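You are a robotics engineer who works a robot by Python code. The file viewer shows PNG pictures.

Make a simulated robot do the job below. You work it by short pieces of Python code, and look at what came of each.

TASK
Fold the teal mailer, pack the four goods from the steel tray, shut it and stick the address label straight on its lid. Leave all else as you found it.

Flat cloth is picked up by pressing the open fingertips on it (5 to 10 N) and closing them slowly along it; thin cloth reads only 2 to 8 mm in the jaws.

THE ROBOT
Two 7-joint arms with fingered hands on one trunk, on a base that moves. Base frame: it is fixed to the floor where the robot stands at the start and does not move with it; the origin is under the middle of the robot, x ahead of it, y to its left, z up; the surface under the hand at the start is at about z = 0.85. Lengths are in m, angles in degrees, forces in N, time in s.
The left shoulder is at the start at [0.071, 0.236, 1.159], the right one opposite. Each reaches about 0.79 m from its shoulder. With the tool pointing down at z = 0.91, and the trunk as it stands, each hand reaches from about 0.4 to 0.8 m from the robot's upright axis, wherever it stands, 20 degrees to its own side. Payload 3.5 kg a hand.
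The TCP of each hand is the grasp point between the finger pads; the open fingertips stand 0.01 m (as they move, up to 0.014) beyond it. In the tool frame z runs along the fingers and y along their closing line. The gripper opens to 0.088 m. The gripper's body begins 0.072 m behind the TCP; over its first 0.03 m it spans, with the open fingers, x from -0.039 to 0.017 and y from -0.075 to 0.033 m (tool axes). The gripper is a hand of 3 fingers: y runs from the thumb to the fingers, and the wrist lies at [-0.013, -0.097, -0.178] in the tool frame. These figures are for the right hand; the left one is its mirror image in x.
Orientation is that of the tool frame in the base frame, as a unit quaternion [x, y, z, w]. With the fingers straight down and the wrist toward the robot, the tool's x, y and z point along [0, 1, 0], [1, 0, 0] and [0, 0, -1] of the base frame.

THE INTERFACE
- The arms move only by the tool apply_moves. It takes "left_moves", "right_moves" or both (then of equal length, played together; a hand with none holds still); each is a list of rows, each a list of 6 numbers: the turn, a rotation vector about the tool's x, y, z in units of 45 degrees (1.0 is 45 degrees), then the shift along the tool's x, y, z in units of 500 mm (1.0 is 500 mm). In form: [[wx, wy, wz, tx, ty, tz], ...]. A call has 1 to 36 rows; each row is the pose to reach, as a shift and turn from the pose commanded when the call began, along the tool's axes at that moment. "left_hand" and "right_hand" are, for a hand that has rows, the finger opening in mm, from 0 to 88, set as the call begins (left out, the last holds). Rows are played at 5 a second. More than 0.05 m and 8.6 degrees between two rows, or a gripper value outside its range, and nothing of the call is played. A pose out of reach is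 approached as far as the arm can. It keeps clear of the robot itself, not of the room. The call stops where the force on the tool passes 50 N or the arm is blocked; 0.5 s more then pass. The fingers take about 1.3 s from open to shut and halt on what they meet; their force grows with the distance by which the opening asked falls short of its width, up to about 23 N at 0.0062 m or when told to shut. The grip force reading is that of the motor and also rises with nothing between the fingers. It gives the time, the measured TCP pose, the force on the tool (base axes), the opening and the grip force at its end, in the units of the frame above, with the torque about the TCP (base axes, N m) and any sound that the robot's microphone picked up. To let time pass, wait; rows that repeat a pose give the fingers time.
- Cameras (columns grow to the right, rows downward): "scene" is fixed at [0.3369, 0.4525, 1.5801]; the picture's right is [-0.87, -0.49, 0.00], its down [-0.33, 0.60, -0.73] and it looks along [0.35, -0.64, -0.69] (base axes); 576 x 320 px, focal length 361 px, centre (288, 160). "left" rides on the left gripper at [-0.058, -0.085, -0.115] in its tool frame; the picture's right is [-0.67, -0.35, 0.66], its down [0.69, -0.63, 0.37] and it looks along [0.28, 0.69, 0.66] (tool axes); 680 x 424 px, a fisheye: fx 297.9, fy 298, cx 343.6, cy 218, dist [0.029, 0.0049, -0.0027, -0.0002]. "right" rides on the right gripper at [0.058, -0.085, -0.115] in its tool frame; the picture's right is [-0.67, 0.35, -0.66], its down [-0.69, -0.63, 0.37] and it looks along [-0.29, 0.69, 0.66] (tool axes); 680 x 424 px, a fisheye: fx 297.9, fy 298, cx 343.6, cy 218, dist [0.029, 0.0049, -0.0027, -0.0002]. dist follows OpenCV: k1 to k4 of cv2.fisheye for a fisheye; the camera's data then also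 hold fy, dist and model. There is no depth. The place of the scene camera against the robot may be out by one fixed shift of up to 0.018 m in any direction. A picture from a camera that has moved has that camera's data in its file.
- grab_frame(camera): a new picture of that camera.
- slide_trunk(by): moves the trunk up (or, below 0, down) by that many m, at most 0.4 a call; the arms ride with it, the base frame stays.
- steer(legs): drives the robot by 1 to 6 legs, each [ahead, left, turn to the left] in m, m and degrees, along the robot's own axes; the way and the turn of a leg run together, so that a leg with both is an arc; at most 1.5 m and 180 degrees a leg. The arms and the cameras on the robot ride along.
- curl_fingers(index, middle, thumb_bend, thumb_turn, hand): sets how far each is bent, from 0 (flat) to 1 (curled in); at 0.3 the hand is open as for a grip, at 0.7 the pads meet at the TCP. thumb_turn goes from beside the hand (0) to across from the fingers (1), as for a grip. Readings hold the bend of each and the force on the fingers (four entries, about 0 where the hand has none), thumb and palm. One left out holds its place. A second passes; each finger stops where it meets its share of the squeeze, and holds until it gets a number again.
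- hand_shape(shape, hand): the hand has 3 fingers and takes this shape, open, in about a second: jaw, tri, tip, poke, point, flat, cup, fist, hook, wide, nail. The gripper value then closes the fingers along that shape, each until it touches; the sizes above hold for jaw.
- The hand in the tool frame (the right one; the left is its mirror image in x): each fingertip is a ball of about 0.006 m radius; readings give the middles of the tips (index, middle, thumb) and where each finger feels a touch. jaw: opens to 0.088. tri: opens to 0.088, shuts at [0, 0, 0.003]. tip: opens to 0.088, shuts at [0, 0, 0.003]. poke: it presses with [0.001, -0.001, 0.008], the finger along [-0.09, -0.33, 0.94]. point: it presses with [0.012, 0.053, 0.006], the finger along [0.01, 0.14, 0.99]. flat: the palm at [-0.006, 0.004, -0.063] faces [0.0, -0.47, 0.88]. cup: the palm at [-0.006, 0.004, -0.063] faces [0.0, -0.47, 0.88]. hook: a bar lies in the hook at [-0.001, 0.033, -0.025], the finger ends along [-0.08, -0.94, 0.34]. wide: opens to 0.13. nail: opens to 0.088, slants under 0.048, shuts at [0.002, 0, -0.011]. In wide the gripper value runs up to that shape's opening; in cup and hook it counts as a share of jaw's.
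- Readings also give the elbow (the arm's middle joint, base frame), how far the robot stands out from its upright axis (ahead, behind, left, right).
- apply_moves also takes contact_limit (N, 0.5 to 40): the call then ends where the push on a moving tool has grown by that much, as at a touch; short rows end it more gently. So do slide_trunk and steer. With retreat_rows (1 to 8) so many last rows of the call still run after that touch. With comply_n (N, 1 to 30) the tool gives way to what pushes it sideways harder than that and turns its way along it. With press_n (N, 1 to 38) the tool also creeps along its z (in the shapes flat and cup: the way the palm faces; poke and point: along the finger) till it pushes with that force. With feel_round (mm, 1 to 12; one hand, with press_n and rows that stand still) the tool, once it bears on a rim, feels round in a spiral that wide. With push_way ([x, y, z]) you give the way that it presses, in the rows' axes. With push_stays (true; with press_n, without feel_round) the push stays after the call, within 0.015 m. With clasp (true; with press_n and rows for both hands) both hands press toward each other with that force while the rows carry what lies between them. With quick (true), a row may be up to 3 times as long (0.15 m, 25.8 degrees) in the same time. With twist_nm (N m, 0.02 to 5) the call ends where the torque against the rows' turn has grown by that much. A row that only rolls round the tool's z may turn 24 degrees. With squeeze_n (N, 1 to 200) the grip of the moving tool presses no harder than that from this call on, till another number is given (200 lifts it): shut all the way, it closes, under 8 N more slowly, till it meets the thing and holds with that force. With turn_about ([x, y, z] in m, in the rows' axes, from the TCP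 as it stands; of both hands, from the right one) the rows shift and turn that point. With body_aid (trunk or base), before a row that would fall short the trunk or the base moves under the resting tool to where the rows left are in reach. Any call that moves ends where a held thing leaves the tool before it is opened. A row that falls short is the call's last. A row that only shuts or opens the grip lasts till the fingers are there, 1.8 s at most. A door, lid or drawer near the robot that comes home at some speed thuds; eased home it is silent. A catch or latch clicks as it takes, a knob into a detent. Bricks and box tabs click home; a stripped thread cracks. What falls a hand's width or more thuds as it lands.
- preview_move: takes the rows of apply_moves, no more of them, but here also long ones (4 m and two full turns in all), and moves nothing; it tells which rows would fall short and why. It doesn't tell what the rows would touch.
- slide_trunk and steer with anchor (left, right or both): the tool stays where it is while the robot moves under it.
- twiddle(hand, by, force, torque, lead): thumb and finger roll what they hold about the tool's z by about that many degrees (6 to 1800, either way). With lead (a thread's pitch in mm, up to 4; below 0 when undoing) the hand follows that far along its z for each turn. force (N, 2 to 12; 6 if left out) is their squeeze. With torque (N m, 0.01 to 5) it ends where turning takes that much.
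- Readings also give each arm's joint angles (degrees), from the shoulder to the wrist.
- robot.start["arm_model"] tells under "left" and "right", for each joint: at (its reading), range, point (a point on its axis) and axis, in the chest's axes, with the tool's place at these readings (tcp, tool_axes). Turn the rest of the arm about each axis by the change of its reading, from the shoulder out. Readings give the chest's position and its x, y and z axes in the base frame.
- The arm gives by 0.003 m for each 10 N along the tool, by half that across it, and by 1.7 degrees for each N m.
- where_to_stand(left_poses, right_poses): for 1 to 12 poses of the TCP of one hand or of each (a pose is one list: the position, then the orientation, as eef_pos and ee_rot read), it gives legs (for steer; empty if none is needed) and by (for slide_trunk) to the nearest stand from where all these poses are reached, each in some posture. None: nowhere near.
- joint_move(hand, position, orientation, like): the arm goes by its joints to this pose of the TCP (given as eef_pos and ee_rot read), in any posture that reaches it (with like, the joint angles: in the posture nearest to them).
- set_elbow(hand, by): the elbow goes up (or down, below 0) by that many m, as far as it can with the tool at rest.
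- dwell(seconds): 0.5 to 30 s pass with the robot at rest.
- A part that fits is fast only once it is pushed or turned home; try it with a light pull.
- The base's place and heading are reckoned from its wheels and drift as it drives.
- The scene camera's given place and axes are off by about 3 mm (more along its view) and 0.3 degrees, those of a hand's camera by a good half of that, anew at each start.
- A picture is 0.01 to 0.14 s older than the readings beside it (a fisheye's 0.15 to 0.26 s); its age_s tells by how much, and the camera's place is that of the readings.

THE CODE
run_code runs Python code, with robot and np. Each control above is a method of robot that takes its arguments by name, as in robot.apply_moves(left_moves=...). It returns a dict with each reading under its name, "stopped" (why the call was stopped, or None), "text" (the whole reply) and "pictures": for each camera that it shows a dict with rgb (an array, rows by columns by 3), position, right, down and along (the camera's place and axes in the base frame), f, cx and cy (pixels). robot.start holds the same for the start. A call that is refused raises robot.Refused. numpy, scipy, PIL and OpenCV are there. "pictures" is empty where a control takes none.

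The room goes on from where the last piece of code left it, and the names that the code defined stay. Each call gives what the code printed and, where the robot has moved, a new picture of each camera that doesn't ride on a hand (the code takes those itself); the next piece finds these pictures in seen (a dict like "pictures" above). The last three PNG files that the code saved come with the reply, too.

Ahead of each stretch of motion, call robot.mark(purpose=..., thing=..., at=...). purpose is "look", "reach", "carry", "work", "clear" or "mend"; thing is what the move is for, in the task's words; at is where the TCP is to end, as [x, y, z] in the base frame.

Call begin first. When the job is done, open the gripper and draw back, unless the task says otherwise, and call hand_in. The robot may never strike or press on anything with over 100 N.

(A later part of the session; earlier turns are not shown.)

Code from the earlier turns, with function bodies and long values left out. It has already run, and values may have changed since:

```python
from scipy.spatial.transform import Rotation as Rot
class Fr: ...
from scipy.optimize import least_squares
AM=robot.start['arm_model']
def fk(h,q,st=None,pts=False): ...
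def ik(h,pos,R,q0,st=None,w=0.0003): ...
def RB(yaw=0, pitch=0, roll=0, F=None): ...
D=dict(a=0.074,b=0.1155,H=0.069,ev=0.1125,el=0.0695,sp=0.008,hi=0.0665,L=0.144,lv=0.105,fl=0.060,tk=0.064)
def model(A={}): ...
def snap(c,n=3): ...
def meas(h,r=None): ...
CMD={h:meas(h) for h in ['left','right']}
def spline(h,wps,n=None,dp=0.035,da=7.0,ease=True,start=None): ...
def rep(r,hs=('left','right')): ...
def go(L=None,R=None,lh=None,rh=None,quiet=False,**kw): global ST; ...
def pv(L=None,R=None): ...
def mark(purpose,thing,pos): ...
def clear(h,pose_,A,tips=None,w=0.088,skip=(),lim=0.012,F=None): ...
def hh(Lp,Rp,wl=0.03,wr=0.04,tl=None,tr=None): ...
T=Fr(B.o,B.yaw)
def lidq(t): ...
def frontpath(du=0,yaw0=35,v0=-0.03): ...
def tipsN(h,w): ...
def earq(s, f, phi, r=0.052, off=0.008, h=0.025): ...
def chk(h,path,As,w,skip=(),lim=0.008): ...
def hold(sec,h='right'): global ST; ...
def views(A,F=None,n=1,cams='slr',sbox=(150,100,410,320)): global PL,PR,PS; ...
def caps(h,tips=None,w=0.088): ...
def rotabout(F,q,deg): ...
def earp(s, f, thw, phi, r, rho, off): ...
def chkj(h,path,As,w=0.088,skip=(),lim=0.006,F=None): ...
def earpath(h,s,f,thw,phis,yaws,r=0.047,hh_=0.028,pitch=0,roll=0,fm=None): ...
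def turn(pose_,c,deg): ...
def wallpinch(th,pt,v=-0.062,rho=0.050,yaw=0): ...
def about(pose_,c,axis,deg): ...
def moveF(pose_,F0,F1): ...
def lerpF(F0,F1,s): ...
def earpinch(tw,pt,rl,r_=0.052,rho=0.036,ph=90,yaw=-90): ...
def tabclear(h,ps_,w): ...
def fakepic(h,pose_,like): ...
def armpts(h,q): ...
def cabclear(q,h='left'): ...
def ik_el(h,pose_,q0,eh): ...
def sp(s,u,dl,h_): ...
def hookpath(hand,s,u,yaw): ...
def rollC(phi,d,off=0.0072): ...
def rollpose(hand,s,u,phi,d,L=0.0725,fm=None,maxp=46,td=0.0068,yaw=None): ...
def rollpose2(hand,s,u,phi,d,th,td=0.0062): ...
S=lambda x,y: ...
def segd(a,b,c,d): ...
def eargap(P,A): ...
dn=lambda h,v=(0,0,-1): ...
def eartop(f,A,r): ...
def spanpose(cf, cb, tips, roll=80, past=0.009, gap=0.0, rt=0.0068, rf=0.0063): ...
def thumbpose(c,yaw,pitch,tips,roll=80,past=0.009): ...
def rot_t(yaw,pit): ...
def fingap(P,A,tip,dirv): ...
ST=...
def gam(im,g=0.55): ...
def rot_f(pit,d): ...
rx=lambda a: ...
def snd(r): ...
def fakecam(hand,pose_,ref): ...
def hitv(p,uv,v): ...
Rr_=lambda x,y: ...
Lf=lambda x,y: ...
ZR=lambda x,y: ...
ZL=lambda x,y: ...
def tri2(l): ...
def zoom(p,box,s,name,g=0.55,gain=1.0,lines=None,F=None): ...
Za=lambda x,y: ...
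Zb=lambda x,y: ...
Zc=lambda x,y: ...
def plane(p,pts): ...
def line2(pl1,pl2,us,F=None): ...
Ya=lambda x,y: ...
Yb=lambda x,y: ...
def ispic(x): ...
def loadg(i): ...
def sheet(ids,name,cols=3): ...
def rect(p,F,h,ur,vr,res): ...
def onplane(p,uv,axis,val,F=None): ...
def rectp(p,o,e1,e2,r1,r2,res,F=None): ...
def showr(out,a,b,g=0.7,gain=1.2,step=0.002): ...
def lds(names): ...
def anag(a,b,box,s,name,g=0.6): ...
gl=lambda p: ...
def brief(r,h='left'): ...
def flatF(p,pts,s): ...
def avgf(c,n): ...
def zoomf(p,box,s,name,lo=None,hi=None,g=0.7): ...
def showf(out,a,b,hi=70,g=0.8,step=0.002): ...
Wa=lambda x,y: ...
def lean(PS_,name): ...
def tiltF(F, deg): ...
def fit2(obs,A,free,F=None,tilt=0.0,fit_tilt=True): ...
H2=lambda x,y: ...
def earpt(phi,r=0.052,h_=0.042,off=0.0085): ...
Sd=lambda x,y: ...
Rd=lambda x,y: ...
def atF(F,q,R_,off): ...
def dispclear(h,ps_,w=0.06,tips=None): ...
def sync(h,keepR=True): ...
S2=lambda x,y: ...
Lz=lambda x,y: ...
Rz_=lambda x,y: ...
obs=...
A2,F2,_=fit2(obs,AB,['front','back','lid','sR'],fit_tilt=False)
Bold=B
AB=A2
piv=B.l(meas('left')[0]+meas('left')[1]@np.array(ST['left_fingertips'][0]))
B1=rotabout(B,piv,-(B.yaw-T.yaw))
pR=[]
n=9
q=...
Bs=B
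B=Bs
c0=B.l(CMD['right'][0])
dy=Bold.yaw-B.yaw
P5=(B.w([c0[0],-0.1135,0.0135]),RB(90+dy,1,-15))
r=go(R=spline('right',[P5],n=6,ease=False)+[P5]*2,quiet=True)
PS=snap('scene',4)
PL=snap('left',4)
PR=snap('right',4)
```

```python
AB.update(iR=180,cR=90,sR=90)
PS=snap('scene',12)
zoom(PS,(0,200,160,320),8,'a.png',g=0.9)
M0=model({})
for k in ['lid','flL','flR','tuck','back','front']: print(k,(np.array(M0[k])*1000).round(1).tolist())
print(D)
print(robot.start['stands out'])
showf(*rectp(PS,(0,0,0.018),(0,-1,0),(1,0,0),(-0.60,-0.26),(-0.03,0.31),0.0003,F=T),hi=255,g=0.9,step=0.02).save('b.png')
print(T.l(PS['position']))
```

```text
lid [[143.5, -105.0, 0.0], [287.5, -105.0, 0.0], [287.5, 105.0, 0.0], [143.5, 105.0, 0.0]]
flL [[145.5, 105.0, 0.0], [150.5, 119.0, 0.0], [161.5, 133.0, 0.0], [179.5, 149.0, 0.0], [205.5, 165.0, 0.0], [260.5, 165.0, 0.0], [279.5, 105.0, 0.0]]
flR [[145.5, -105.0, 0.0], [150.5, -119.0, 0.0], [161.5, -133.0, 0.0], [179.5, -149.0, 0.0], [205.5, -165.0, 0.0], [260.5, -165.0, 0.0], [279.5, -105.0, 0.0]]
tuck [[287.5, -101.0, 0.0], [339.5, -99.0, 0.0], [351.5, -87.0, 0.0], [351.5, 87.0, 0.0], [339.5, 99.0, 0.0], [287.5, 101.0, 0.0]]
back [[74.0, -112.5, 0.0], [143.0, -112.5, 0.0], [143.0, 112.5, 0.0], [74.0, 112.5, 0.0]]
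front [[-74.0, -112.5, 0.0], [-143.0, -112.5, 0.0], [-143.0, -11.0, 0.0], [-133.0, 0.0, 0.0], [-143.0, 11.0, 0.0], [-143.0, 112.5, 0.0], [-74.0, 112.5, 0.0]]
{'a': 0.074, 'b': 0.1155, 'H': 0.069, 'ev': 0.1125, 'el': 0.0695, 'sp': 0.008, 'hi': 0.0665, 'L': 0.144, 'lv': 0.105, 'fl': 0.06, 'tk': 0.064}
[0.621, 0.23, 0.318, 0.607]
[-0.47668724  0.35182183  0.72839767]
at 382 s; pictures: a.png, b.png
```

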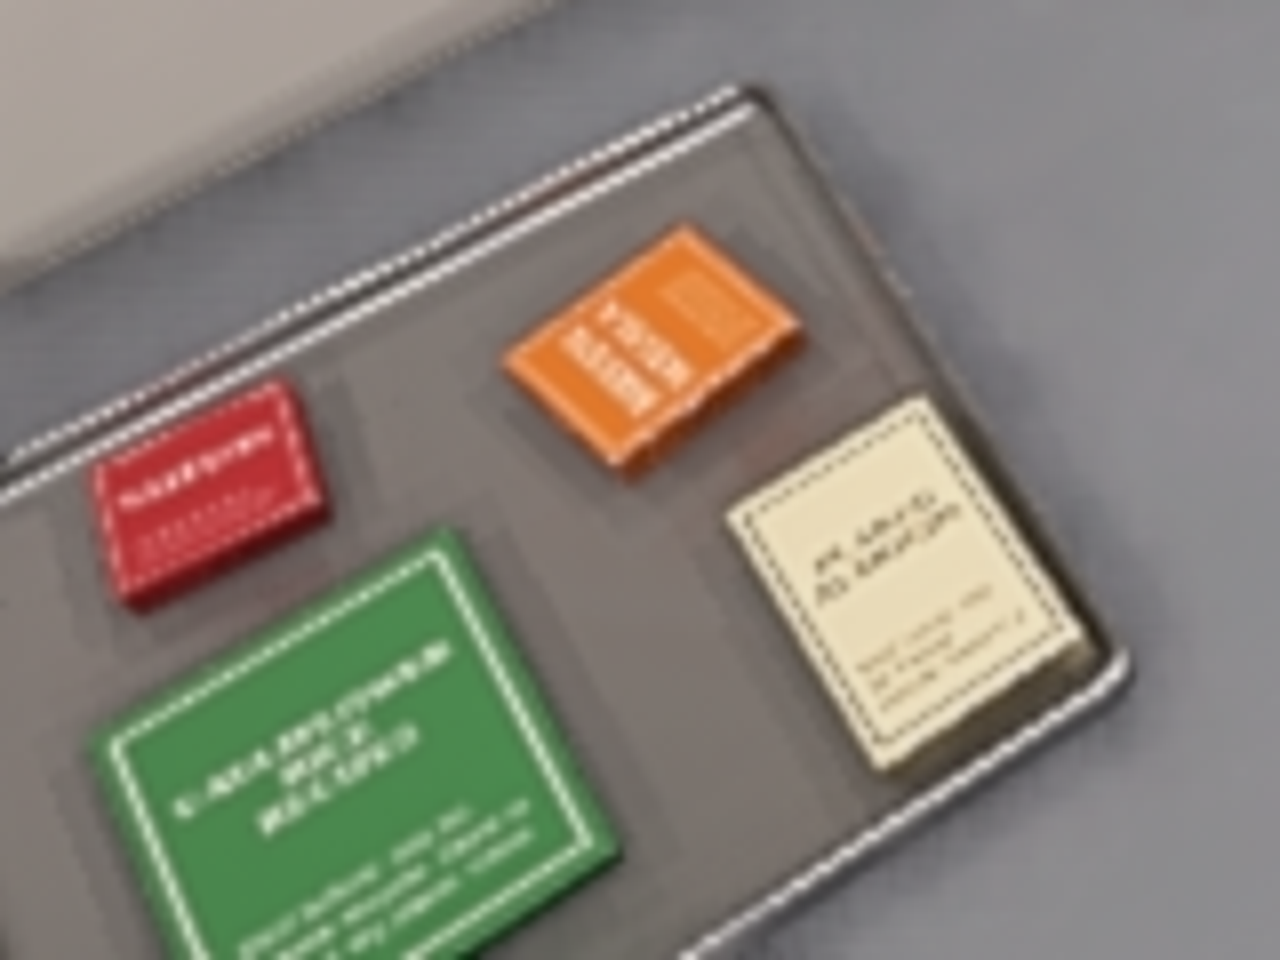

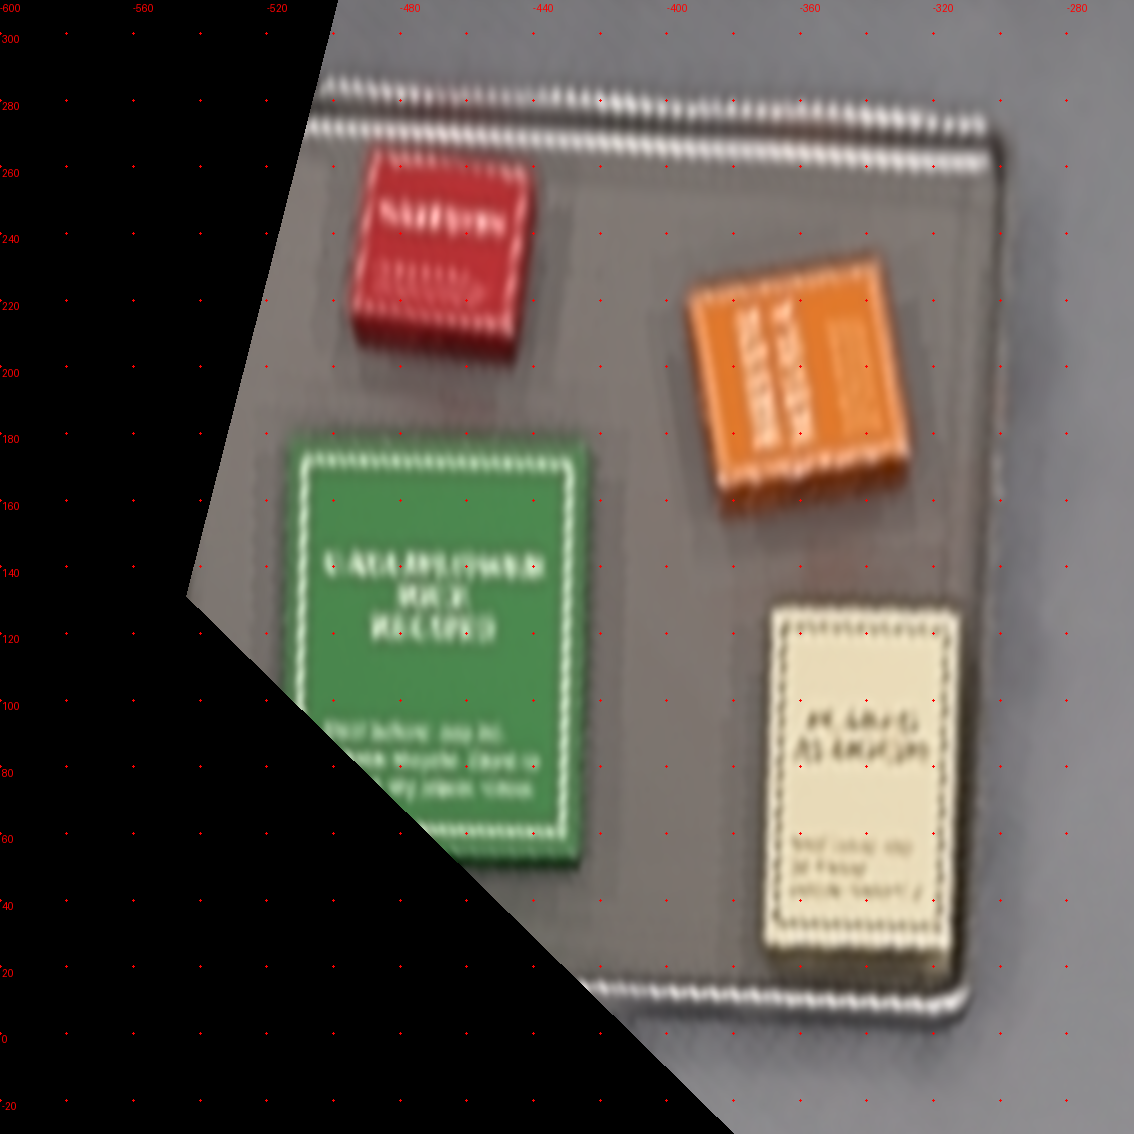

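```python
def P7(p,R_): return [float(x) for x in p]+[float(x) for x in Rot.from_matrix(R_).as_quat()]
G={'green':(0.110,0.468),'cream':(0.075,0.341),'orange':(0.194,0.360),'red':(0.232,0.466)}
for nm,(u_,v_) in G.items():
    for yaw,pt,rl in [(0,0,0),(90,0,0),(90,0,-20),(-90,0,20)]:
        r=robot.where_to_stand(left_poses=[P7(T.w([u_,v_,0.012]),RB(yaw,pt,rl,F=T))])
        print(nm,yaw,pt,rl,r.get('legs'),r.get('by'))
print(r['text'][:600])
print(robot.start['arm_model']['left'])
```

```text
green 0 0 0 [[0.15, 0.0, 0.0]] -0.1
green 90 0 0 [[0.15, 0.0, 0.0]] -0.2
green 90 0 -20 [[0.075, 0.0, 0.0]] -0.2
green -90 0 20 [[0.15, 0.0, 0.0]] -0.2
cream 0 0 0 [[0.075, 0.0, 0.0]] -0.1
cream 90 0 0 [[0.15, 0.0, 0.0]] -0.1
cream 90 0 -20 [[0.075, 0.0, 0.0]] -0.1
cream -90 0 20 [[0.15, 0.0, 0.0]] -0.1
orange 0 0 0 [[0.15, 0.0, 0.0]] -0.2
orange 90 0 0 [[0.15, -0.075, 0.0], [0.0, 0.0, -15.0]] -0.2
orange 90 0 -20 [[0.15, 0.0, 0.0]] -0.2
orange -90 0 20 [[0.15, 0.0, 0.0]] -0.2
red 0 0 0 [[0.15, 0.0, 0.0]] -0.2
red 90 0 0 None None
red 90 0 -20 [[0.15, 0.0, 0.0]] -0.2
red -90 0 20 None None
legs: None
by: None
{'at': [72.44, -15.23, 12.4, 96.56, 45.62, -160.25, 73.49], 'range': [[-66.0, 170.0], [-23.0, 147.0], [-147.0, 147.0], [2.0, 144.0], [-164.0, 164.0], [-164.0, 164.0], [-172.0, 172.0]], 'point': [[0.0369, 0.1749, 0.0006], [0.0558, 0.2382, 0.0138], [0.1286, 0.1987, -0.0222], [0.3101, 0.1038, -0.08], [0.3626, 0.0873, -0.0015], [0.4224, 0.0796, 0.1834], [0.4613, 0.0795, 0.1444]], 'axis': [[0.0006, -0.9558, -0.2939], [0.2993, -0.2803, 0.9121], [-0.8058, 0.4377, 0.3989], [-0.4348, -0.8946, 0.1032], [-0.3074, 0.0397, -0.9507], [-0.941, -0.2464, -0.2321], [-0.7065, 0.0016, 0.7077]], 'slides': [False, False, False, False, False, False, False], 'tcp': [0.543, 0.0666, 0.0207], 'tool_axes':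 [[0.0002, 1.0, -0.0021], [0.9904, 0.0001, 0.1384], [0.1384, -0.0021, -0.9904]]}
at 382 s; pictures: scene
```

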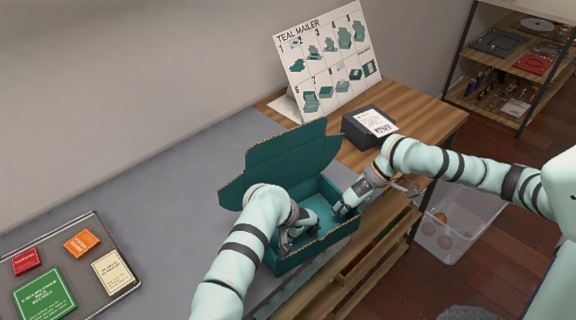

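```python
r=robot.preview_move(left_moves=[[0,0,0,0,0,-0.1]]); print(r['text']); print([k for k in r.keys()])
def fakeST(du=0.0,dz=0.0,bow=0.0,fwd=0.0):
    C=np.array(ST['chest axes']).T; c=np.array(ST['chest position'])+T.R@np.array([du+fwd,0,dz])
    Q=Rot.from_rotvec(np.radians(bow)*T.R[:,1]).as_matrix()
    return {'chest axes':(Q@C).T.tolist(),'chest position':c.tolist()}
def armT(h,q,st): 
    PP=fk(h,q,st,True)[2]; return T.l(PP[1]).round(3),T.l(PP[3]).round(3),T.l(PP[5]).round(3)
q0=np.array(ST['left_joint angles'],float)
print(armT('left',q0,ST), T.l(ST['left_elbow']))
for dz in (-0.1,-0.2):
  st=fakeST(0.15,dz)
  for nm,(u_,v_) in G.items():
    for yaw,pt,rl in [(0,0,0),(90,0,0),(90,0,-20)]:
        best=None
        for qs in (q0,np.array([80,30,-30,30,40,-120,40.]),np.array([80,60,-60,30,0,-120,60.])):
            q,e,a_=ik('left',T.w([u_,v_,0.012]),RB(yaw,pt,rl,F=T),qs,st)
            if best is None or e+a_<best[1]+best[2]-0.05: best=(q,e,a_)
        q,e,a_=best; s_,e_,w_=armT('left',q,st)
        print(dz,nm,yaw,rl,q.round(0),round(e,1),round(a_,1),'elb',e_,'d',np.linalg.norm(w_-s_).round(3))
```

```text
every row is in reach
left fingertips at the last pose, as now bent (base frame): [[0.527, -0.001, 0.904], [0.54, -0.007, 0.906], [0.555, 0.04, 0.908]]
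['stopped', 'text', 'every row is in reach', 'left fingertips at the last pose, as now bent (base frame)', 'pictures']
(array([-0.577,  0.256,  0.307]), array([-0.293,  0.314,  0.22 ]), array([-0.136,  0.075,  0.196])) [-0.29103029  0.31310939  0.219     ]
-0.1 green 0 0 [ 49.  65. -21.  76.  86. -80.  33.] 0.0 0.0 elb [-0.267  0.501  0.129] d 0.498
-0.1 green 90 0 [  64.   23.   18.   59.   19. -137.  117.] 0.0 0.0 elb [-0.163  0.325  0.077] d 0.538
-0.1 green 90 -20 [  52.   19.   21.   81.   14. -124.  115.] 0.0 0.0 elb [-0.199  0.324  0.018] d 0.482
-0.1 cream 0 0 [ 49.  64. -28. 100.  80. -89.  63.] 0.0 0.0 elb [-0.262  0.497  0.123] d 0.421
-0.1 cream 90 0 [  79.   53.  -63.   79.  120. -154. -170.] 0.0 0.0 elb [-0.17   0.413  0.184] d 0.489
-0.1 cream 90 -20 [  77.   61.  -67.   97.   99. -133. -166.] 0.0 0.0 elb [-0.196  0.451  0.192] d 0.43
-0.1 orange 0 0 [ 68.  49. -34.  60.  77. -79.  38.] 0.0 0.0 elb [-0.182  0.419  0.139] d 0.538
-0.1 orange 90 0 [  90.   19.    7.   11.    8. -110.  124.] 8.8 2.5 elb [-0.123  0.259  0.201] d 0.59
-0.1 orange 90 -20 [  69.   14.   12.   54.    6. -116.  127.] 0.0 0.0 elb [-0.151  0.269  0.084] d 0.55
-0.1 red 0 0 [ 83.  41. -22.  11.  73. -64.  -4.] 8.1 2.1 elb [-0.145  0.366  0.198] d 0.59
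-0.1 red 90 0 [ 86.  29.  -1.  11.  11. -93. 111.] 34.1 9.3 elb [-0.129  0.309  0.198] d 0.59
-0.1 red 90 -20 [ 85.  29.  -2.  11.   8. -82. 117.] 4.3 1.1 elb [-0.13   0.313  0.192] d 0.59
-0.2 green 0 0 [ 65.  75. -35.  74. 100. -85.  36.] 0.0 0.0 elb [-0.26   0.508  0.106] d 0.503
-0.2 green 90 0 [  76.   23.   25.   57.   13. -145.  112.] 0.0 0.0 elb [-0.138  0.309  0.037] d 0.543
-0.2 green 90 -20 [  64.   21.   23.   81.   19. -138.  116.] 0.0 0.0 elb [-0.163  0.321 -0.025] d 0.485
-0.2 cream 0 0 [ 67.  73. -37.  99.  96. -94.  66.] 0.0 0.0 elb [-0.252  0.502  0.103] d 0.426
-0.2 cream 90 0 [  95.   57.  -72.   77.  140. -162. -165.] 0.0 0.0 elb [-0.171  0.41   0.161] d 0.494
-0.2 cream 90 -20 [  89.   65.  -67.   97.  115. -144. -164.] 0.0 0.0 elb [-0.197  0.449  0.149] d 0.433
-0.2 orange 0 0 [ 84.  57. -50.  58.  93. -83.  41.] 0.0 0.0 elb [-0.176  0.425  0.119] d 0.542
-0.2 orange 90 0 [ 101.   17.   61.   11.  -45. -113.  117.] 10.7 3.1 elb [-0.125  0.258  0.152] d 0.59
-0.2 orange 90 -20 [  80.   14.   19.   53.    5. -125.  124.] 0.0 0.0 elb [-0.132  0.257  0.039] d 0.552
-0.2 red 0 0 [ 94.  46. -48.  11.  97. -72.   2.] 10.0 2.7 elb [-0.147  0.365  0.15 ] d 0.59
-0.2 red 90 0 [  95.   30.   13.   11.   -1. -101.  108.] 35.0 9.9 elb [-0.13   0.308  0.148] d 0.59
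-0.2 red 90 -20 [ 95.  29.  27.  11. -17. -89. 112.] 5.0 1.4 elb [-0.13   0.313  0.144] d 0.59
at 382 s; pictures: scene
```

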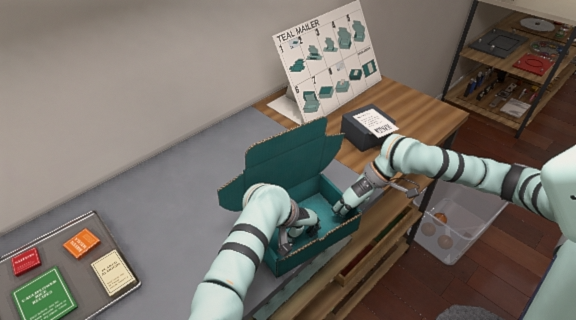

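```python
def pvlong(h,poses):
    p0,R0_=CMD[h]; rows=[]
    for p,R_ in poses:
        rows.append((Rot.from_matrix(R0_.T@R_).as_rotvec()/np.radians(45)).tolist()+((R0_.T@(p-p0))/0.5).tolist())
    r=robot.preview_move(**{h+'_moves':rows}); return r['text'].split('\n'+h+' fingertips')[0]
sh=np.array([-0.15,0,0])
up=(T.w([-0.16,0.05,0.15]),RB(-80,0,F=T))
for nm,(u_,v_) in G.items():
    for yaw,pt,rl in [(0,0,0),(90,0,0),(90,0,-20),(-90,0,0),(-90,0,20)]:
        mid=(T.w([-0.12,0.25,0.14]),RB(max(min(yaw,20),-60),0,F=T))
        print(nm,yaw,rl,'|',pvlong('left',[up,mid,(T.w(np.array([u_,v_,0.10])+sh),RB(yaw,pt,rl,F=T)),(T.w(np.array([u_,v_,0.012])+sh),RB(yaw,pt,rl,F=T))])[:330].replace('\n',' / '))
```

```text
green 0 0 | every row is in reach
green 90 0 | left hand would fall short: row 3, 4 (row 3: joint 4, 5, 6 at its end (1 is at the shoulder); short by 0.107 m and 131.0 degrees; another posture of the arm reaches the last pose; with body_aid the robot looks for a place from which the rows are in reach)
green 90 -20 | left hand would fall short: row 3, 4 (row 3: joint 7 at its end (1 is at the shoulder); short by 0.017 m and 20.0 degrees; another posture of the arm reaches the last pose; with body_aid the robot looks for a place from which the rows are in reach)
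green -90 0 | left hand would fall short: row 3, 4 (row 3: the arm is stretched; short by 0.042 m and 5.0 degrees; the last pose is in reach with the trunk moved by -0.1 m; with body_aid the robot looks for a place from which the rows are in reach)
green -90 20 | every row is in reach
cream 0 0 | every row is in reach
cream 90 0 | left hand would fall short: row 3, 4 (row 3: joint 5 at its end (1 is at the shoulder); short by 0.049 m and 133.0 degrees; another posture of the arm reaches the last pose; with body_aid the robot looks for a place from which the rows are in reach)
cream 90 -20 | every row is in reach
cream -90 0 | every row is in reach
cream -90 20 | every row is in reach
orange 0 0 | every row is in reach
orange 90 0 | left hand would fall short: row 3, 4 (row 3: the arm is stretched; short by 0.106 m and 150.0 degrees; the last pose is in reach with the trunk moved by -0.15 m; with body_aid the robot looks for a place from which the rows are in reach)
orange 90 -20 | left hand would fall short: row 3, 4 (row 3: the arm is stretched; short by 0.093 m and 131.0 degrees; another posture of the arm reaches the last pose; with body_aid the robot looks for a place from which the rows are in reach)
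orange -90 0 | left hand would fall short: row 3, 4 (row 3: the arm is stretched; short by 0.061 m and 9.0 degrees; the last pose is in reach with the trunk moved by -0.2 m; with body_aid the robot looks for a place from which the rows are in reach)
orange -90 20 | left hand would fall short: row 3, 4 (row 3: the arm is stretched; short by 0.014 m and 2.0 degrees; the last pose is in reach with the trunk moved by -0.15 m; with body_aid the robot looks for a place from which the rows are in reach)
red 0 0 | left hand would fall short: row 3, 4 (row 3: the arm is stretched; short by 0.013 m and 0.0 degrees; the last pose is in reach with the trunk moved by -0.15 m; with body_aid the robot looks for a place from which the rows are in reach)
red 90 0 | left hand would fall short: row 3, 4 (row 3: the arm is stretched; short by 0.172 m and 165.0 degrees; the last pose is in reach with the trunk moved by -0.15 m; with body_aid the robot looks for a place from which the rows are in reach)
red 90 -20 | left hand would fall short: row 3, 4 (row 3: the arm is stretched; short by 0.16 m and 154.0 degrees; the last pose is in reach with the trunk moved by -0.15 m; with body_aid the robot looks for a place from which the rows are in reach)
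red -90 0 | left hand would fall short: row 3, 4 (row 3: the arm is stretched; short by 0.137 m and 14.0 degrees; no clear posture reaches the last pose from here; it does with the base 0.2 m ahead and 0.0 to the left and the trunk moved by -0.15; with body_aid the robot looks for a place from which the rows are in reach)
red -90 20 | left hand would fall short: row 3, 4 (row 3: the arm is stretched; short by 0.1 m and 12.0 degrees; no clear posture reaches the last pose from here; it does with the base 0.1 m ahead and 0.0 to the left and the trunk moved by -0.15; with body_aid the robot looks for a place from which the rows are in reach)
at 382 s; pictures: scene
```

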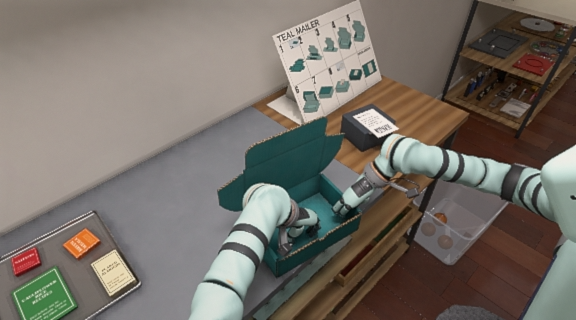

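```python
sync('left'); print(B.l(CMD['left'][0]),B.l(meas('left')[0]))
B0=B; B1=Fr(T.w([0.0,0.01,0]),T.yaw)
Rrest=(B.w([-0.028,-0.1135,0.0205]),CMD['right'][1])
pmL=B.l(meas('left')[0])
LOOK=(T.w([-0.075,0.43,0.27]),RB(-88,0,6,F=T))
Lw=[(B.w([pmL[0]-0.002,pmL[1]+0.004,0.045]),RB(-92,-3,8)),(B.w([-0.04,0.04,0.115]),RB(-90,-2,12)),(T.w([-0.15,0.17,0.20]),RB(-88,0,12,F=T)),LOOK]
pL=spline('left',Lw,dp=0.036); n=len(pL); print(n)
ss=np.clip((np.arange(1,n+1)-4)/(n-4),0,1); ss=3*ss**2-2*ss**3
Fs=[lerpF(B0,B1,s_) for s_ in ss]
pR=[moveF(Rrest,B0,F_) for F_ in Fs]
qL=np.array(ST['left_joint angles'],float); qR=np.array(ST['right_joint angles'],float)
for i in range(n):
    qL,e1,_=ik('left',*pL[i],qL,ST); qR,e2,_=ik('right',*pR[i],qR,ST)
    B=Fs[i]
    print(i,round(ss[i],2),B.l(pL[i][0]).round(3),clear('left',pL[i],AB,w=0.036,lim=0.012,skip=('base',)),round(e1,1),round(e2,1),cabclear(qL),hh(pL[i],pR[i],0.036,0.01)[0],armT('left',qL,ST)[1],armT('right',qR,ST)[1],dispclear('right',pR[i],0.01)[0])
    B=B0
print(qL.round(),qR.round()); pv(L=pL,R=pR);
```

```text
left true cmd - my cmd [-0.7  2.8 -3.8] meas rot err [ 0.   0.1 -0.1]
[-0.02363848  0.01667059  0.00762924] [-0.02396298  0.01616934  0.0123    ]
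20
0 0.0 [-0.025  0.018  0.028] {} 0.0 0.0 194 44 [-0.291  0.316  0.229] [-0.439 -0.415  0.119] 0.165
1 0.0 [-0.027  0.021  0.05 ] {} 0.0 0.0 202 51 [-0.289  0.324  0.242] [-0.439 -0.415  0.119] 0.165
2 0.0 [-0.031  0.026  0.076] {} 0.0 0.0 210 60 [-0.29   0.336  0.256] [-0.439 -0.415  0.119] 0.165
3 0.0 [-0.037  0.034  0.102] {} 0.0 0.0 217 74 [-0.292  0.351  0.271] [-0.439 -0.415  0.119] 0.165
4 0.01 [-0.043  0.045  0.123] {} 0.0 0.0 223 90 [-0.296  0.366  0.283] [-0.438 -0.414  0.119] 0.164
5 0.04 [-0.052  0.062  0.141] {} 0.0 0.0 228 113 [-0.303  0.385  0.294] [-0.434 -0.412  0.12 ] 0.161
6 0.09 [-0.062  0.087  0.157] {} 0.0 0.0 232 143 [-0.315  0.408  0.305] [-0.429 -0.408  0.12 ] 0.158
7 0.16 [-0.072  0.116  0.172] {} 0.0 0.0 234 177 [-0.331  0.432  0.314] [-0.421 -0.402  0.121] 0.153
8 0.23 [-0.082  0.146  0.186] {} 0.0 0.0 234 211 [-0.349  0.455  0.322] [-0.413 -0.396  0.122] 0.149
9 0.32 [-0.089  0.176  0.198] {} 0.0 0.0 233 243 [-0.367  0.472  0.328] [-0.403 -0.388  0.124] 0.145
10 0.41 [-0.094  0.202  0.209] {} 0.0 0.0 233 273 [-0.378  0.483  0.334] [-0.394 -0.379  0.126] 0.141
11 0.5 [-0.098  0.229  0.22 ] {} 0.0 0.0 233 302 [-0.388  0.49   0.338] [-0.383 -0.37   0.129] 0.138
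12 0.59 [-0.101  0.256  0.229] {} 0.0 0.0 233 331 [-0.394  0.494  0.342] [-0.373 -0.36   0.133] 0.137
13 0.68 [-0.102  0.283  0.239] {} 0.0 0.0 233 359 [-0.397  0.496  0.346] [-0.364 -0.35   0.136] 0.137
14 0.77 [-0.101  0.309  0.247] {} 0.0 0.0 234 386 [-0.398  0.496  0.349] [-0.355 -0.34   0.141] 0.138
15 0.84 [-0.099  0.334  0.253] {} 0.0 0.0 234 411 [-0.394  0.493  0.352] [-0.347 -0.33   0.145] 0.14
16 0.91 [-0.095  0.358  0.259] {} 0.0 0.0 235 435 [-0.388  0.487  0.355] [-0.34  -0.321  0.15 ] 0.142
17 0.96 [-0.089  0.38   0.264] {} 0.0 0.0 235 457 [-0.377  0.478  0.354] [-0.335 -0.314  0.153] 0.145
18 0.99 [-0.082  0.401  0.267] {} 0.0 0.0 235 477 [-0.362  0.464  0.352] [-0.331 -0.31   0.156] 0.146
19 1.0 [-0.075  0.42   0.27 ] {} 0.0 0.0 236 495 [-0.345  0.444  0.359] [-0.33  -0.308  0.157] 0.147
[  90.   63.  -46.   34.  162. -136.  -38.] [ 58.  30. -28.  65.  99. -85. -44.]
preview: every row is in reach
left fingertips at the last pose, as now bent (base frame): [[0.729, 0.401, 1.123], [0.742, 0.398, 1.124], [0.745, 0.447, 1.125]]
right fingertips at the last pose, as now bent (base frame): [[0.638, -0.09, 0.871], [0.649, -0.093, 0.875], [0.635, -0.106, 0.872]]
at 382 s; pictures: scene
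```

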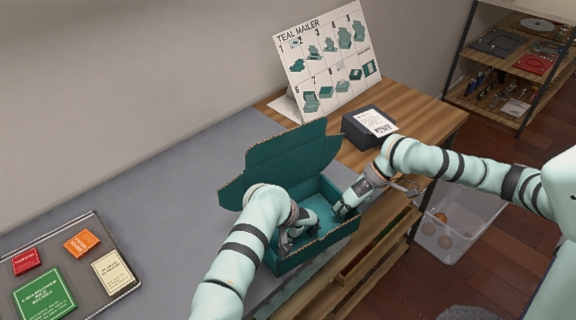

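```python
def elbfam(h,pose_,st,seed):
    out=[]
    for e_h in np.arange(0.0,0.36,0.04):
        m=AM[h]; lo,hi=np.array(m['range']).T
        def f(q):
            p,Rt,PP=fk(h,q,st,True)
            return np.r_[(p-pose_[0])*100,Rot.from_matrix(Rt@pose_[1].T).as_rotvec()*20,(T.l(PP[3])[2]-e_h)*30,(q-seed)*0.0003]
        s=least_squares(f,np.clip(seed,lo+2.1,hi-2.1),bounds=(lo+2,hi-2),max_nfev=80)
        if np.linalg.norm(s.fun[:6])<0.05 and abs(s.fun[6])<0.2: out.append((round(e_h,2),s.x.round().astype(int).tolist(),armT(h,s.x,st)[1].tolist()))
    return out
seed=np.array([76,40,-60,60,120,-90,-30.])
for nm,st in (('dz0',fakeST(0.15,0)),('dz-.15',fakeST(0.15,-0.15,8,0.04))):
    for lab,pose_ in [('green-90/5',(T.w([0.10,0.468,0.012]),RB(-90,0,5,F=T))),('green-90/15',(T.w([0.10,0.468,0.012]),RB(-90,0,15,F=T))),('hover',(T.w([0.07,0.44,0.10]),RB(-85,0,15,F=T))),('place0',(T.w([0.0,-0.02,0.012]),RB(0,0,0,F=T))),('place0hi',(T.w([-0.01,0.0,0.11]),RB(0,0,0,F=T)))]:
        print(nm,lab)
        for x in elbfam('left',pose_,st,seed): print('   ',x)
```

```text
dz0 green-90/5
dz0 green-90/15
dz0 hover
    (np.float64(0.2), [50, 55, -3, 60, 125, -117, -51], [-0.243, 0.472, 0.2])
    (np.float64(0.24), [53, 65, -25, 61, 136, -101, -60], [-0.255, 0.496, 0.24])
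    (np.float64(0.28), [61, 73, -48, 61, 148, -89, -69], [-0.258, 0.505, 0.28])
    (np.float64(0.32), [75, 77, -75, 62, 162, -80, -79], [-0.254, 0.504, 0.32])
dz0 place0
    (np.float64(0.08), [49, 4, -41, 94, 42, -121, 95], [-0.227, 0.224, 0.08])
    (np.float64(0.12), [58, 13, -53, 95, 54, -118, 108], [-0.188, 0.256, 0.12])
    (np.float64(0.16), [67, 19, -62, 95, 61, -112, 115], [-0.163, 0.271, 0.16])
    (np.float64(0.2), [75, 22, -72, 95, 66, -106, 120], [-0.145, 0.276, 0.2])
    (np.float64(0.24), [83, 24, -81, 95, 69, -99, 124], [-0.132, 0.273, 0.24])
    (np.float64(0.28), [91, 25, -91, 95, 72, -91, 128], [-0.125, 0.264, 0.28])
    (np.float64(0.32), [100, 24, -100, 95, 74, -82, 131], [-0.123, 0.247, 0.32])
dz0 place0hi
    (np.float64(0.08), [46, -17, -18, 104, 32, -141, 78], [-0.266, 0.133, 0.081])
    (np.float64(0.12), [58, 7, -36, 104, 70, -148, 114], [-0.19, 0.231, 0.12])
    (np.float64(0.16), [66, 16, -45, 105, 78, -140, 121], [-0.163, 0.264, 0.16])
    (np.float64(0.2), [73, 23, -54, 105, 81, -131, 124], [-0.145, 0.283, 0.2])
    (np.float64(0.24), [80, 27, -62, 105, 83, -122, 126], [-0.134, 0.295, 0.24])
    (np.float64(0.28), [87, 31, -70, 106, 85, -113, 127], [-0.128, 0.299, 0.28])
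    (np.float64(0.32), [95, 33, -79, 106, 86, -104, 128], [-0.126, 0.298, 0.32])
dz-.15 green-90/5
    (np.float64(0.12), [77, 59, -7, 37, 142, -148, -37], [-0.157, 0.451, 0.12])
    (np.float64(0.16), [85, 69, -51, 37, 162, -125, -56], [-0.172, 0.469, 0.159])
dz-.15 green-90/15
    (np.float64(0.08), [65, 58, 5, 53, 135, -141, -41], [-0.182, 0.468, 0.08])
    (np.float64(0.12), [68, 71, -23, 53, 147, -118, -57], [-0.204, 0.496, 0.12])
    (np.float64(0.16), [77, 79, -51, 54, 159, -105, -68], [-0.213, 0.504, 0.16])
dz-.15 hover
    (np.float64(0.12), [65, 70, -4, 69, 148, -132, -27], [-0.212, 0.501, 0.12])
    (np.float64(0.16), [70, 81, -24, 69, 153, -115, -40], [-0.235, 0.517, 0.16])
    (np.float64(0.2), [82, 89, -49, 70, 160, -103, -51], [-0.249, 0.521, 0.2])
dz-.15 place0
    (np.float64(0.08), [88, 23, -51, 108, 101, -149, 142], [-0.091, 0.258, 0.08])
    (np.float64(0.12), [95, 28, -59, 108, 99, -136, 139], [-0.084, 0.271, 0.12])
    (np.float64(0.16), [102, 31, -67, 109, 98, -124, 137], [-0.083, 0.278, 0.16])
    (np.float64(0.2), [110, 34, -75, 109, 98, -113, 135], [-0.086, 0.28, 0.2])
    (np.float64(0.24), [118, 36, -84, 109, 98, -102, 134], [-0.093, 0.276, 0.24])
    (np.float64(0.28), [127, 36, -94, 109, 98, -91, 132], [-0.106, 0.265, 0.28])
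    (np.float64(0.32), [136, 34, -105, 109, 98, -78, 131], [-0.125, 0.247, 0.32])
dz-.15 place0hi
    (np.float64(0.16), [101, 29, -46, 109, 127, -161, 154], [-0.082, 0.269, 0.16])
    (np.float64(0.2), [108, 34, -55, 109, 118, -141, 142], [-0.086, 0.285, 0.2])
    (np.float64(0.24), [115, 39, -64, 109, 115, -126, 136], [-0.095, 0.296, 0.24])
    (np.float64(0.28), [123, 42, -74, 109, 113, -113, 131], [-0.11, 0.3, 0.28])
    (np.float64(0.32), [133, 44, -85, 109, 113, -100, 127], [-0.13, 0.297, 0.32])
at 382 s; pictures: none, as the robot has not moved
```

```python
LOOK=(T.w([-0.085,0.43,0.205]),RB(-78,0,14,F=T))
Lw=[(B.w([pmL[0]-0.002,pmL[1]+0.004,0.045]),RB(-92,-3,8)),(B.w([-0.04,0.04,0.112]),RB(-88,-2,12)),(T.w([-0.14,0.17,0.17]),RB(-85,0,14,F=T)),LOOK]
pL=spline('left',Lw,dp=0.036); n=len(pL); print(n)
ss=np.clip((np.arange(1,n+1)-4)/(n-4),0,1); ss=3*ss**2-2*ss**3
Fs=[lerpF(B0,B1,s_) for s_ in ss]
pR=[moveF(Rrest,B0,F_) for F_ in Fs]
qL=np.array(ST['left_joint angles'],float); ok=True
for i in range(n):
    qL,e1,_=ik('left',*pL[i],qL,ST)
    B=Fs[i]; c=clear('left',pL[i],AB,w=0.036,lim=0.012,skip=('base',)); B=B0
    if c or cabclear(qL)<50 or e1>1: print(i,c,cabclear(qL),e1); ok=False
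print(qL.round(),armT('left',qL,ST)); r=pv(L=pL,R=pR)
if ok and 'every row' in r['text']:
    mark('carry','teal mailer: slide it square onto the table',pR[-1][0])
    r=go(L=pL,R=pR,quiet=True); B=B1; brief(r,'right'); rep(r)
    views(AB,n=3)
```

```text
19
[ 72.  80. -50.  68. 150. -93. -51.] (array([-0.578,  0.256,  0.306]), array([-0.418,  0.512,  0.33 ]), array([-0.135,  0.518,  0.381]))
preview: every row is in reach
left fingertips at the last pose, as now bent (base frame): [[0.724, 0.403, 1.057], [0.738, 0.403, 1.061], [0.732, 0.451, 1.06]]
right fingertips at the last pose, as now bent (base frame): [[0.638, -0.09, 0.871], [0.649, -0.093, 0.875], [0.635, -0.106, 0.872]]
t 386.7 w 0.0098 ff [12.3, 6.1, 0.0, 0.0, 18.3, 0.0] tips v [-0.1018 -0.1013 -0.1185] F [-0.7  0.3  2.8] | other F [0.1 0.7 0.4] stop None
L tcp [-0.0869  0.4173  0.209 ] err [-1.9 -2.7  4. ] F [0.1 0.7 0.4] w 0.0373 g 0.1 ff [0.0, 0.0, 0.0, 0.1, 0.0, 0.0] 
   tips [[-0.0858, 0.3931, 0.2041], [-0.0722, 0.3955, 0.2076], [-0.0919, 0.4417, 0.2068]] q [72, 82, -50, 70, 150, -92, -50] elb [-0.43  0.5   0.34]
R tcp [-0.027  -0.1112  0.0234] err [1.  2.3 2.9] F [-0.7  0.3  2.8] w 0.0098 g 22.4 ff [12.3, 6.1, 0.0, 0.0, 18.3, 0.0] 
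   tips [[-0.031, -0.1018, 0.0196], [-0.0166, -0.1013, 0.0237], [-0.0282, -0.1185, 0.0228]] q [58, 31, -29, 67, 100, -84, -43] elb [-0.33 -0.32  0.16]
t 386.7 | right_touch: [[0.0053, 0.0053, 0.0024], [-0.0106, 0.007, 0.0019], [0.0006, -0.0028, 0.0014]] | left joints allow a turn about the tool's z of: [40.0, -160.0] | right joints allow a turn about the tool's z of: [160.0, -50.0]
at 387 s; pictures: scene, a.png, b.png, c.png
```

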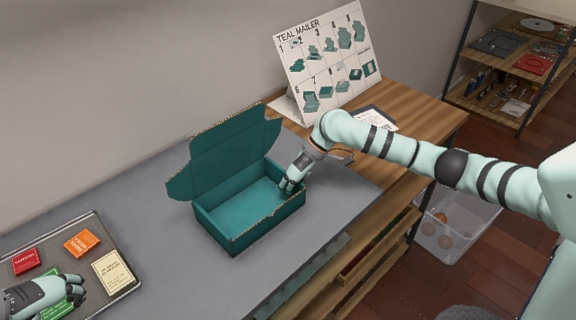

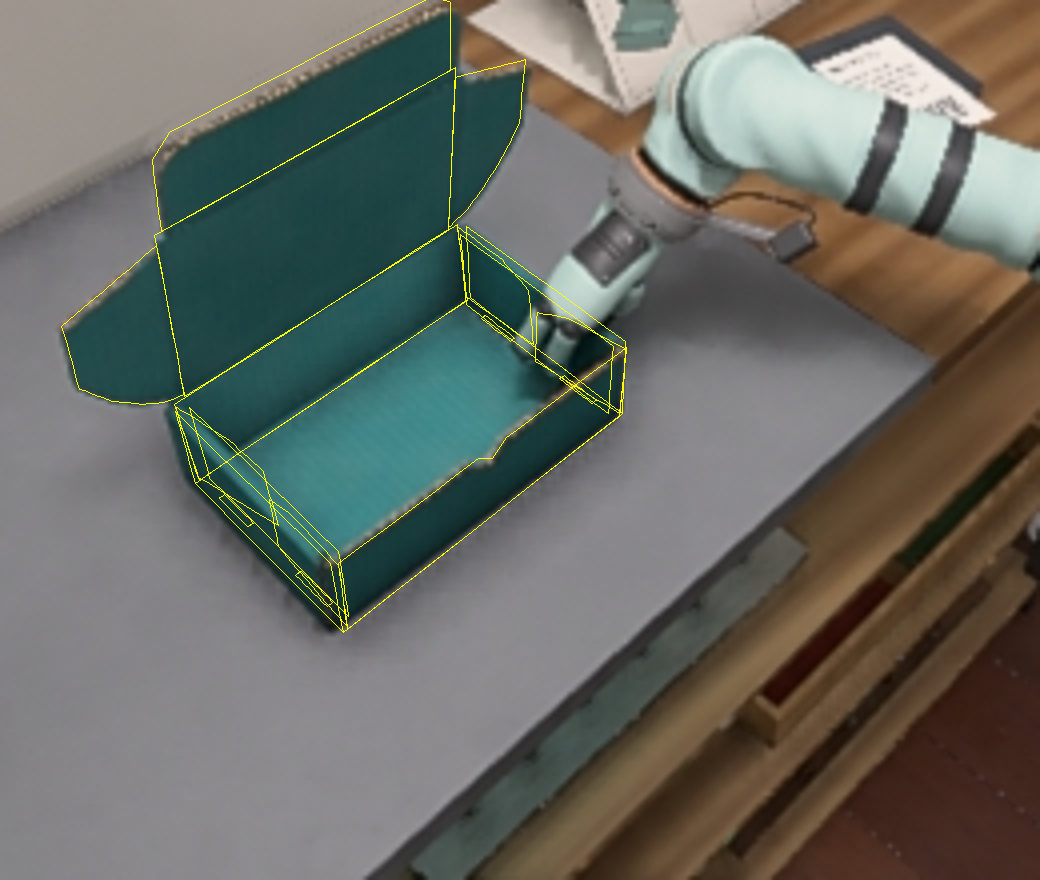

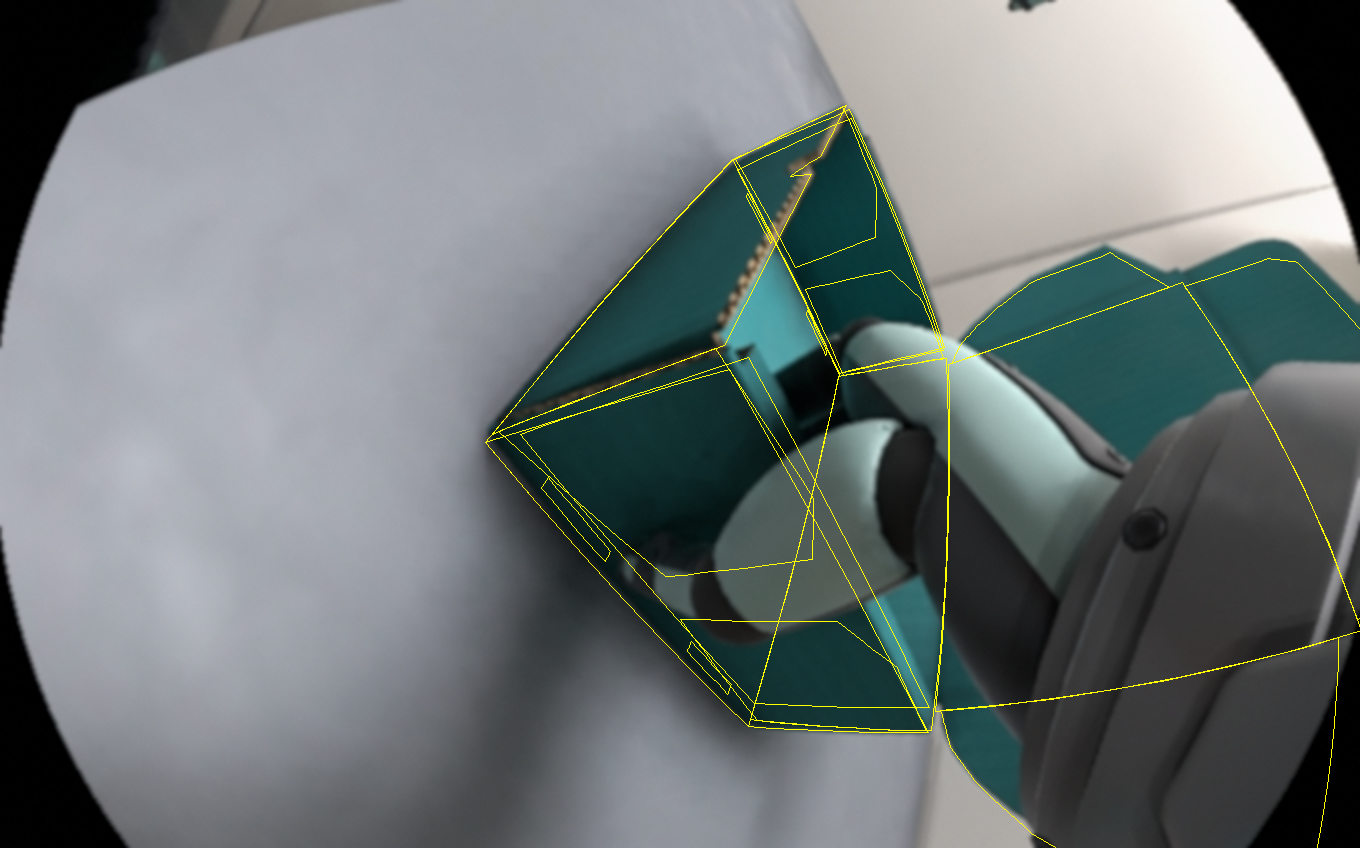

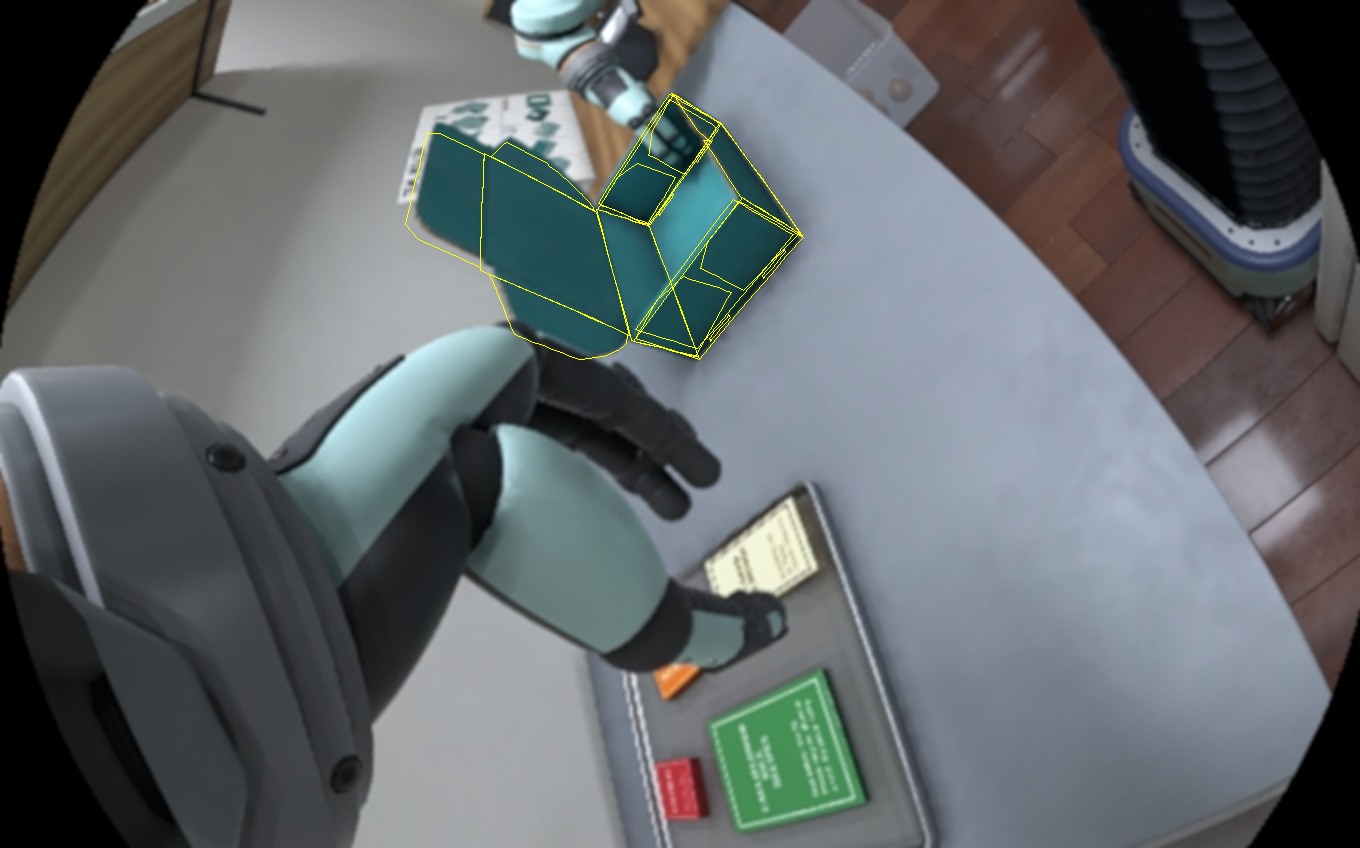

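```python
PL1=snap('left',8)
c=B.l(CMD['right'][0]); Rr=CMD['right'][1]
PARK=(T.w([-0.20,-0.215,0.19]),RB(80,8,-15,F=T))
w0=(B.w([c[0]+0.0005,-0.1122,0.0225]),Rr)
Rw=[(B.w([c[0]-0.004,-0.112,0.05]),Rr),(B.w([c[0]-0.016,-0.114,0.098]),RB(88,3,-15)),(T.w([-0.10,-0.15,0.15]),RB(85,6,-15,F=T)),PARK]
pR=[w0]*3+spline('right',Rw,start=w0)
for x in pR[3:10]: print(B.l(x[0]).round(3),clear('right',x,AB,w=0.034,lim=0.006))
q=np.array(ST['right_joint angles'],float)
for x in pR: q,e,_=ik('right',*x,q,ST)
print(q.round(),e,armT('right',q,ST)); r=pv(R=pR)
if 'every row' in r['text']:
    mark('clear','teal mailer right side wall',PARK[0])
    r=go(R=pR,rh=36,quiet=True); brief(r,'right'); rep(r,['right'])
    views(AB,n=4,cams='sr')
```

```text
[-0.031 -0.112  0.042] {}
[-0.035 -0.112  0.066] {}
[-0.042 -0.114  0.092] {}
[-0.054 -0.12   0.114] {}
[-0.074 -0.138  0.133] {}
[-0.097 -0.157  0.148] {}
[-0.119 -0.173  0.161] {}
[ 35.  69.  -5. 118. 125. -87. -14.] 2.603718890664551e-05 (array([-0.583, -0.218,  0.3  ]), array([-0.459, -0.482,  0.22 ]), array([-0.254, -0.328,  0.35 ]))
preview: every row is in reach
right fingertips at the last pose, as now bent (base frame): [[0.441, -0.148, 1.041], [0.454, -0.154, 1.045], [0.437, -0.164, 1.04]]
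t 390.7 w 0.0369 ff [0.0, 0.0, 0.0, 0.1, 0.1, 0.0] tips v [-0.1994 -0.2029 -0.2491] F [ 0.1  0.1 -0.2] | other F [-0.4  0.6 -0.5] stop None
R tcp [-0.2012 -0.2248  0.1893] err [-1.2  0.2 -0.7] F [ 0.1  0.1 -0.2] w 0.0369 g 0.1 ff [0.0, 0.0, 0.0, 0.1, 0.1, 0.0] 
   tips [[-0.2005, -0.1994, 0.188], [-0.1875, -0.2029, 0.1923], [-0.2047, -0.2491, 0.1837]] q [35, 68, -4, 119, 125, -88, -12] elb [-0.46 -0.5   0.22]
t 390.7 | right joints allow a turn about the tool's z of: [110.0, -70.0]
at 391 s; pictures: scene, a.png, b.png
```

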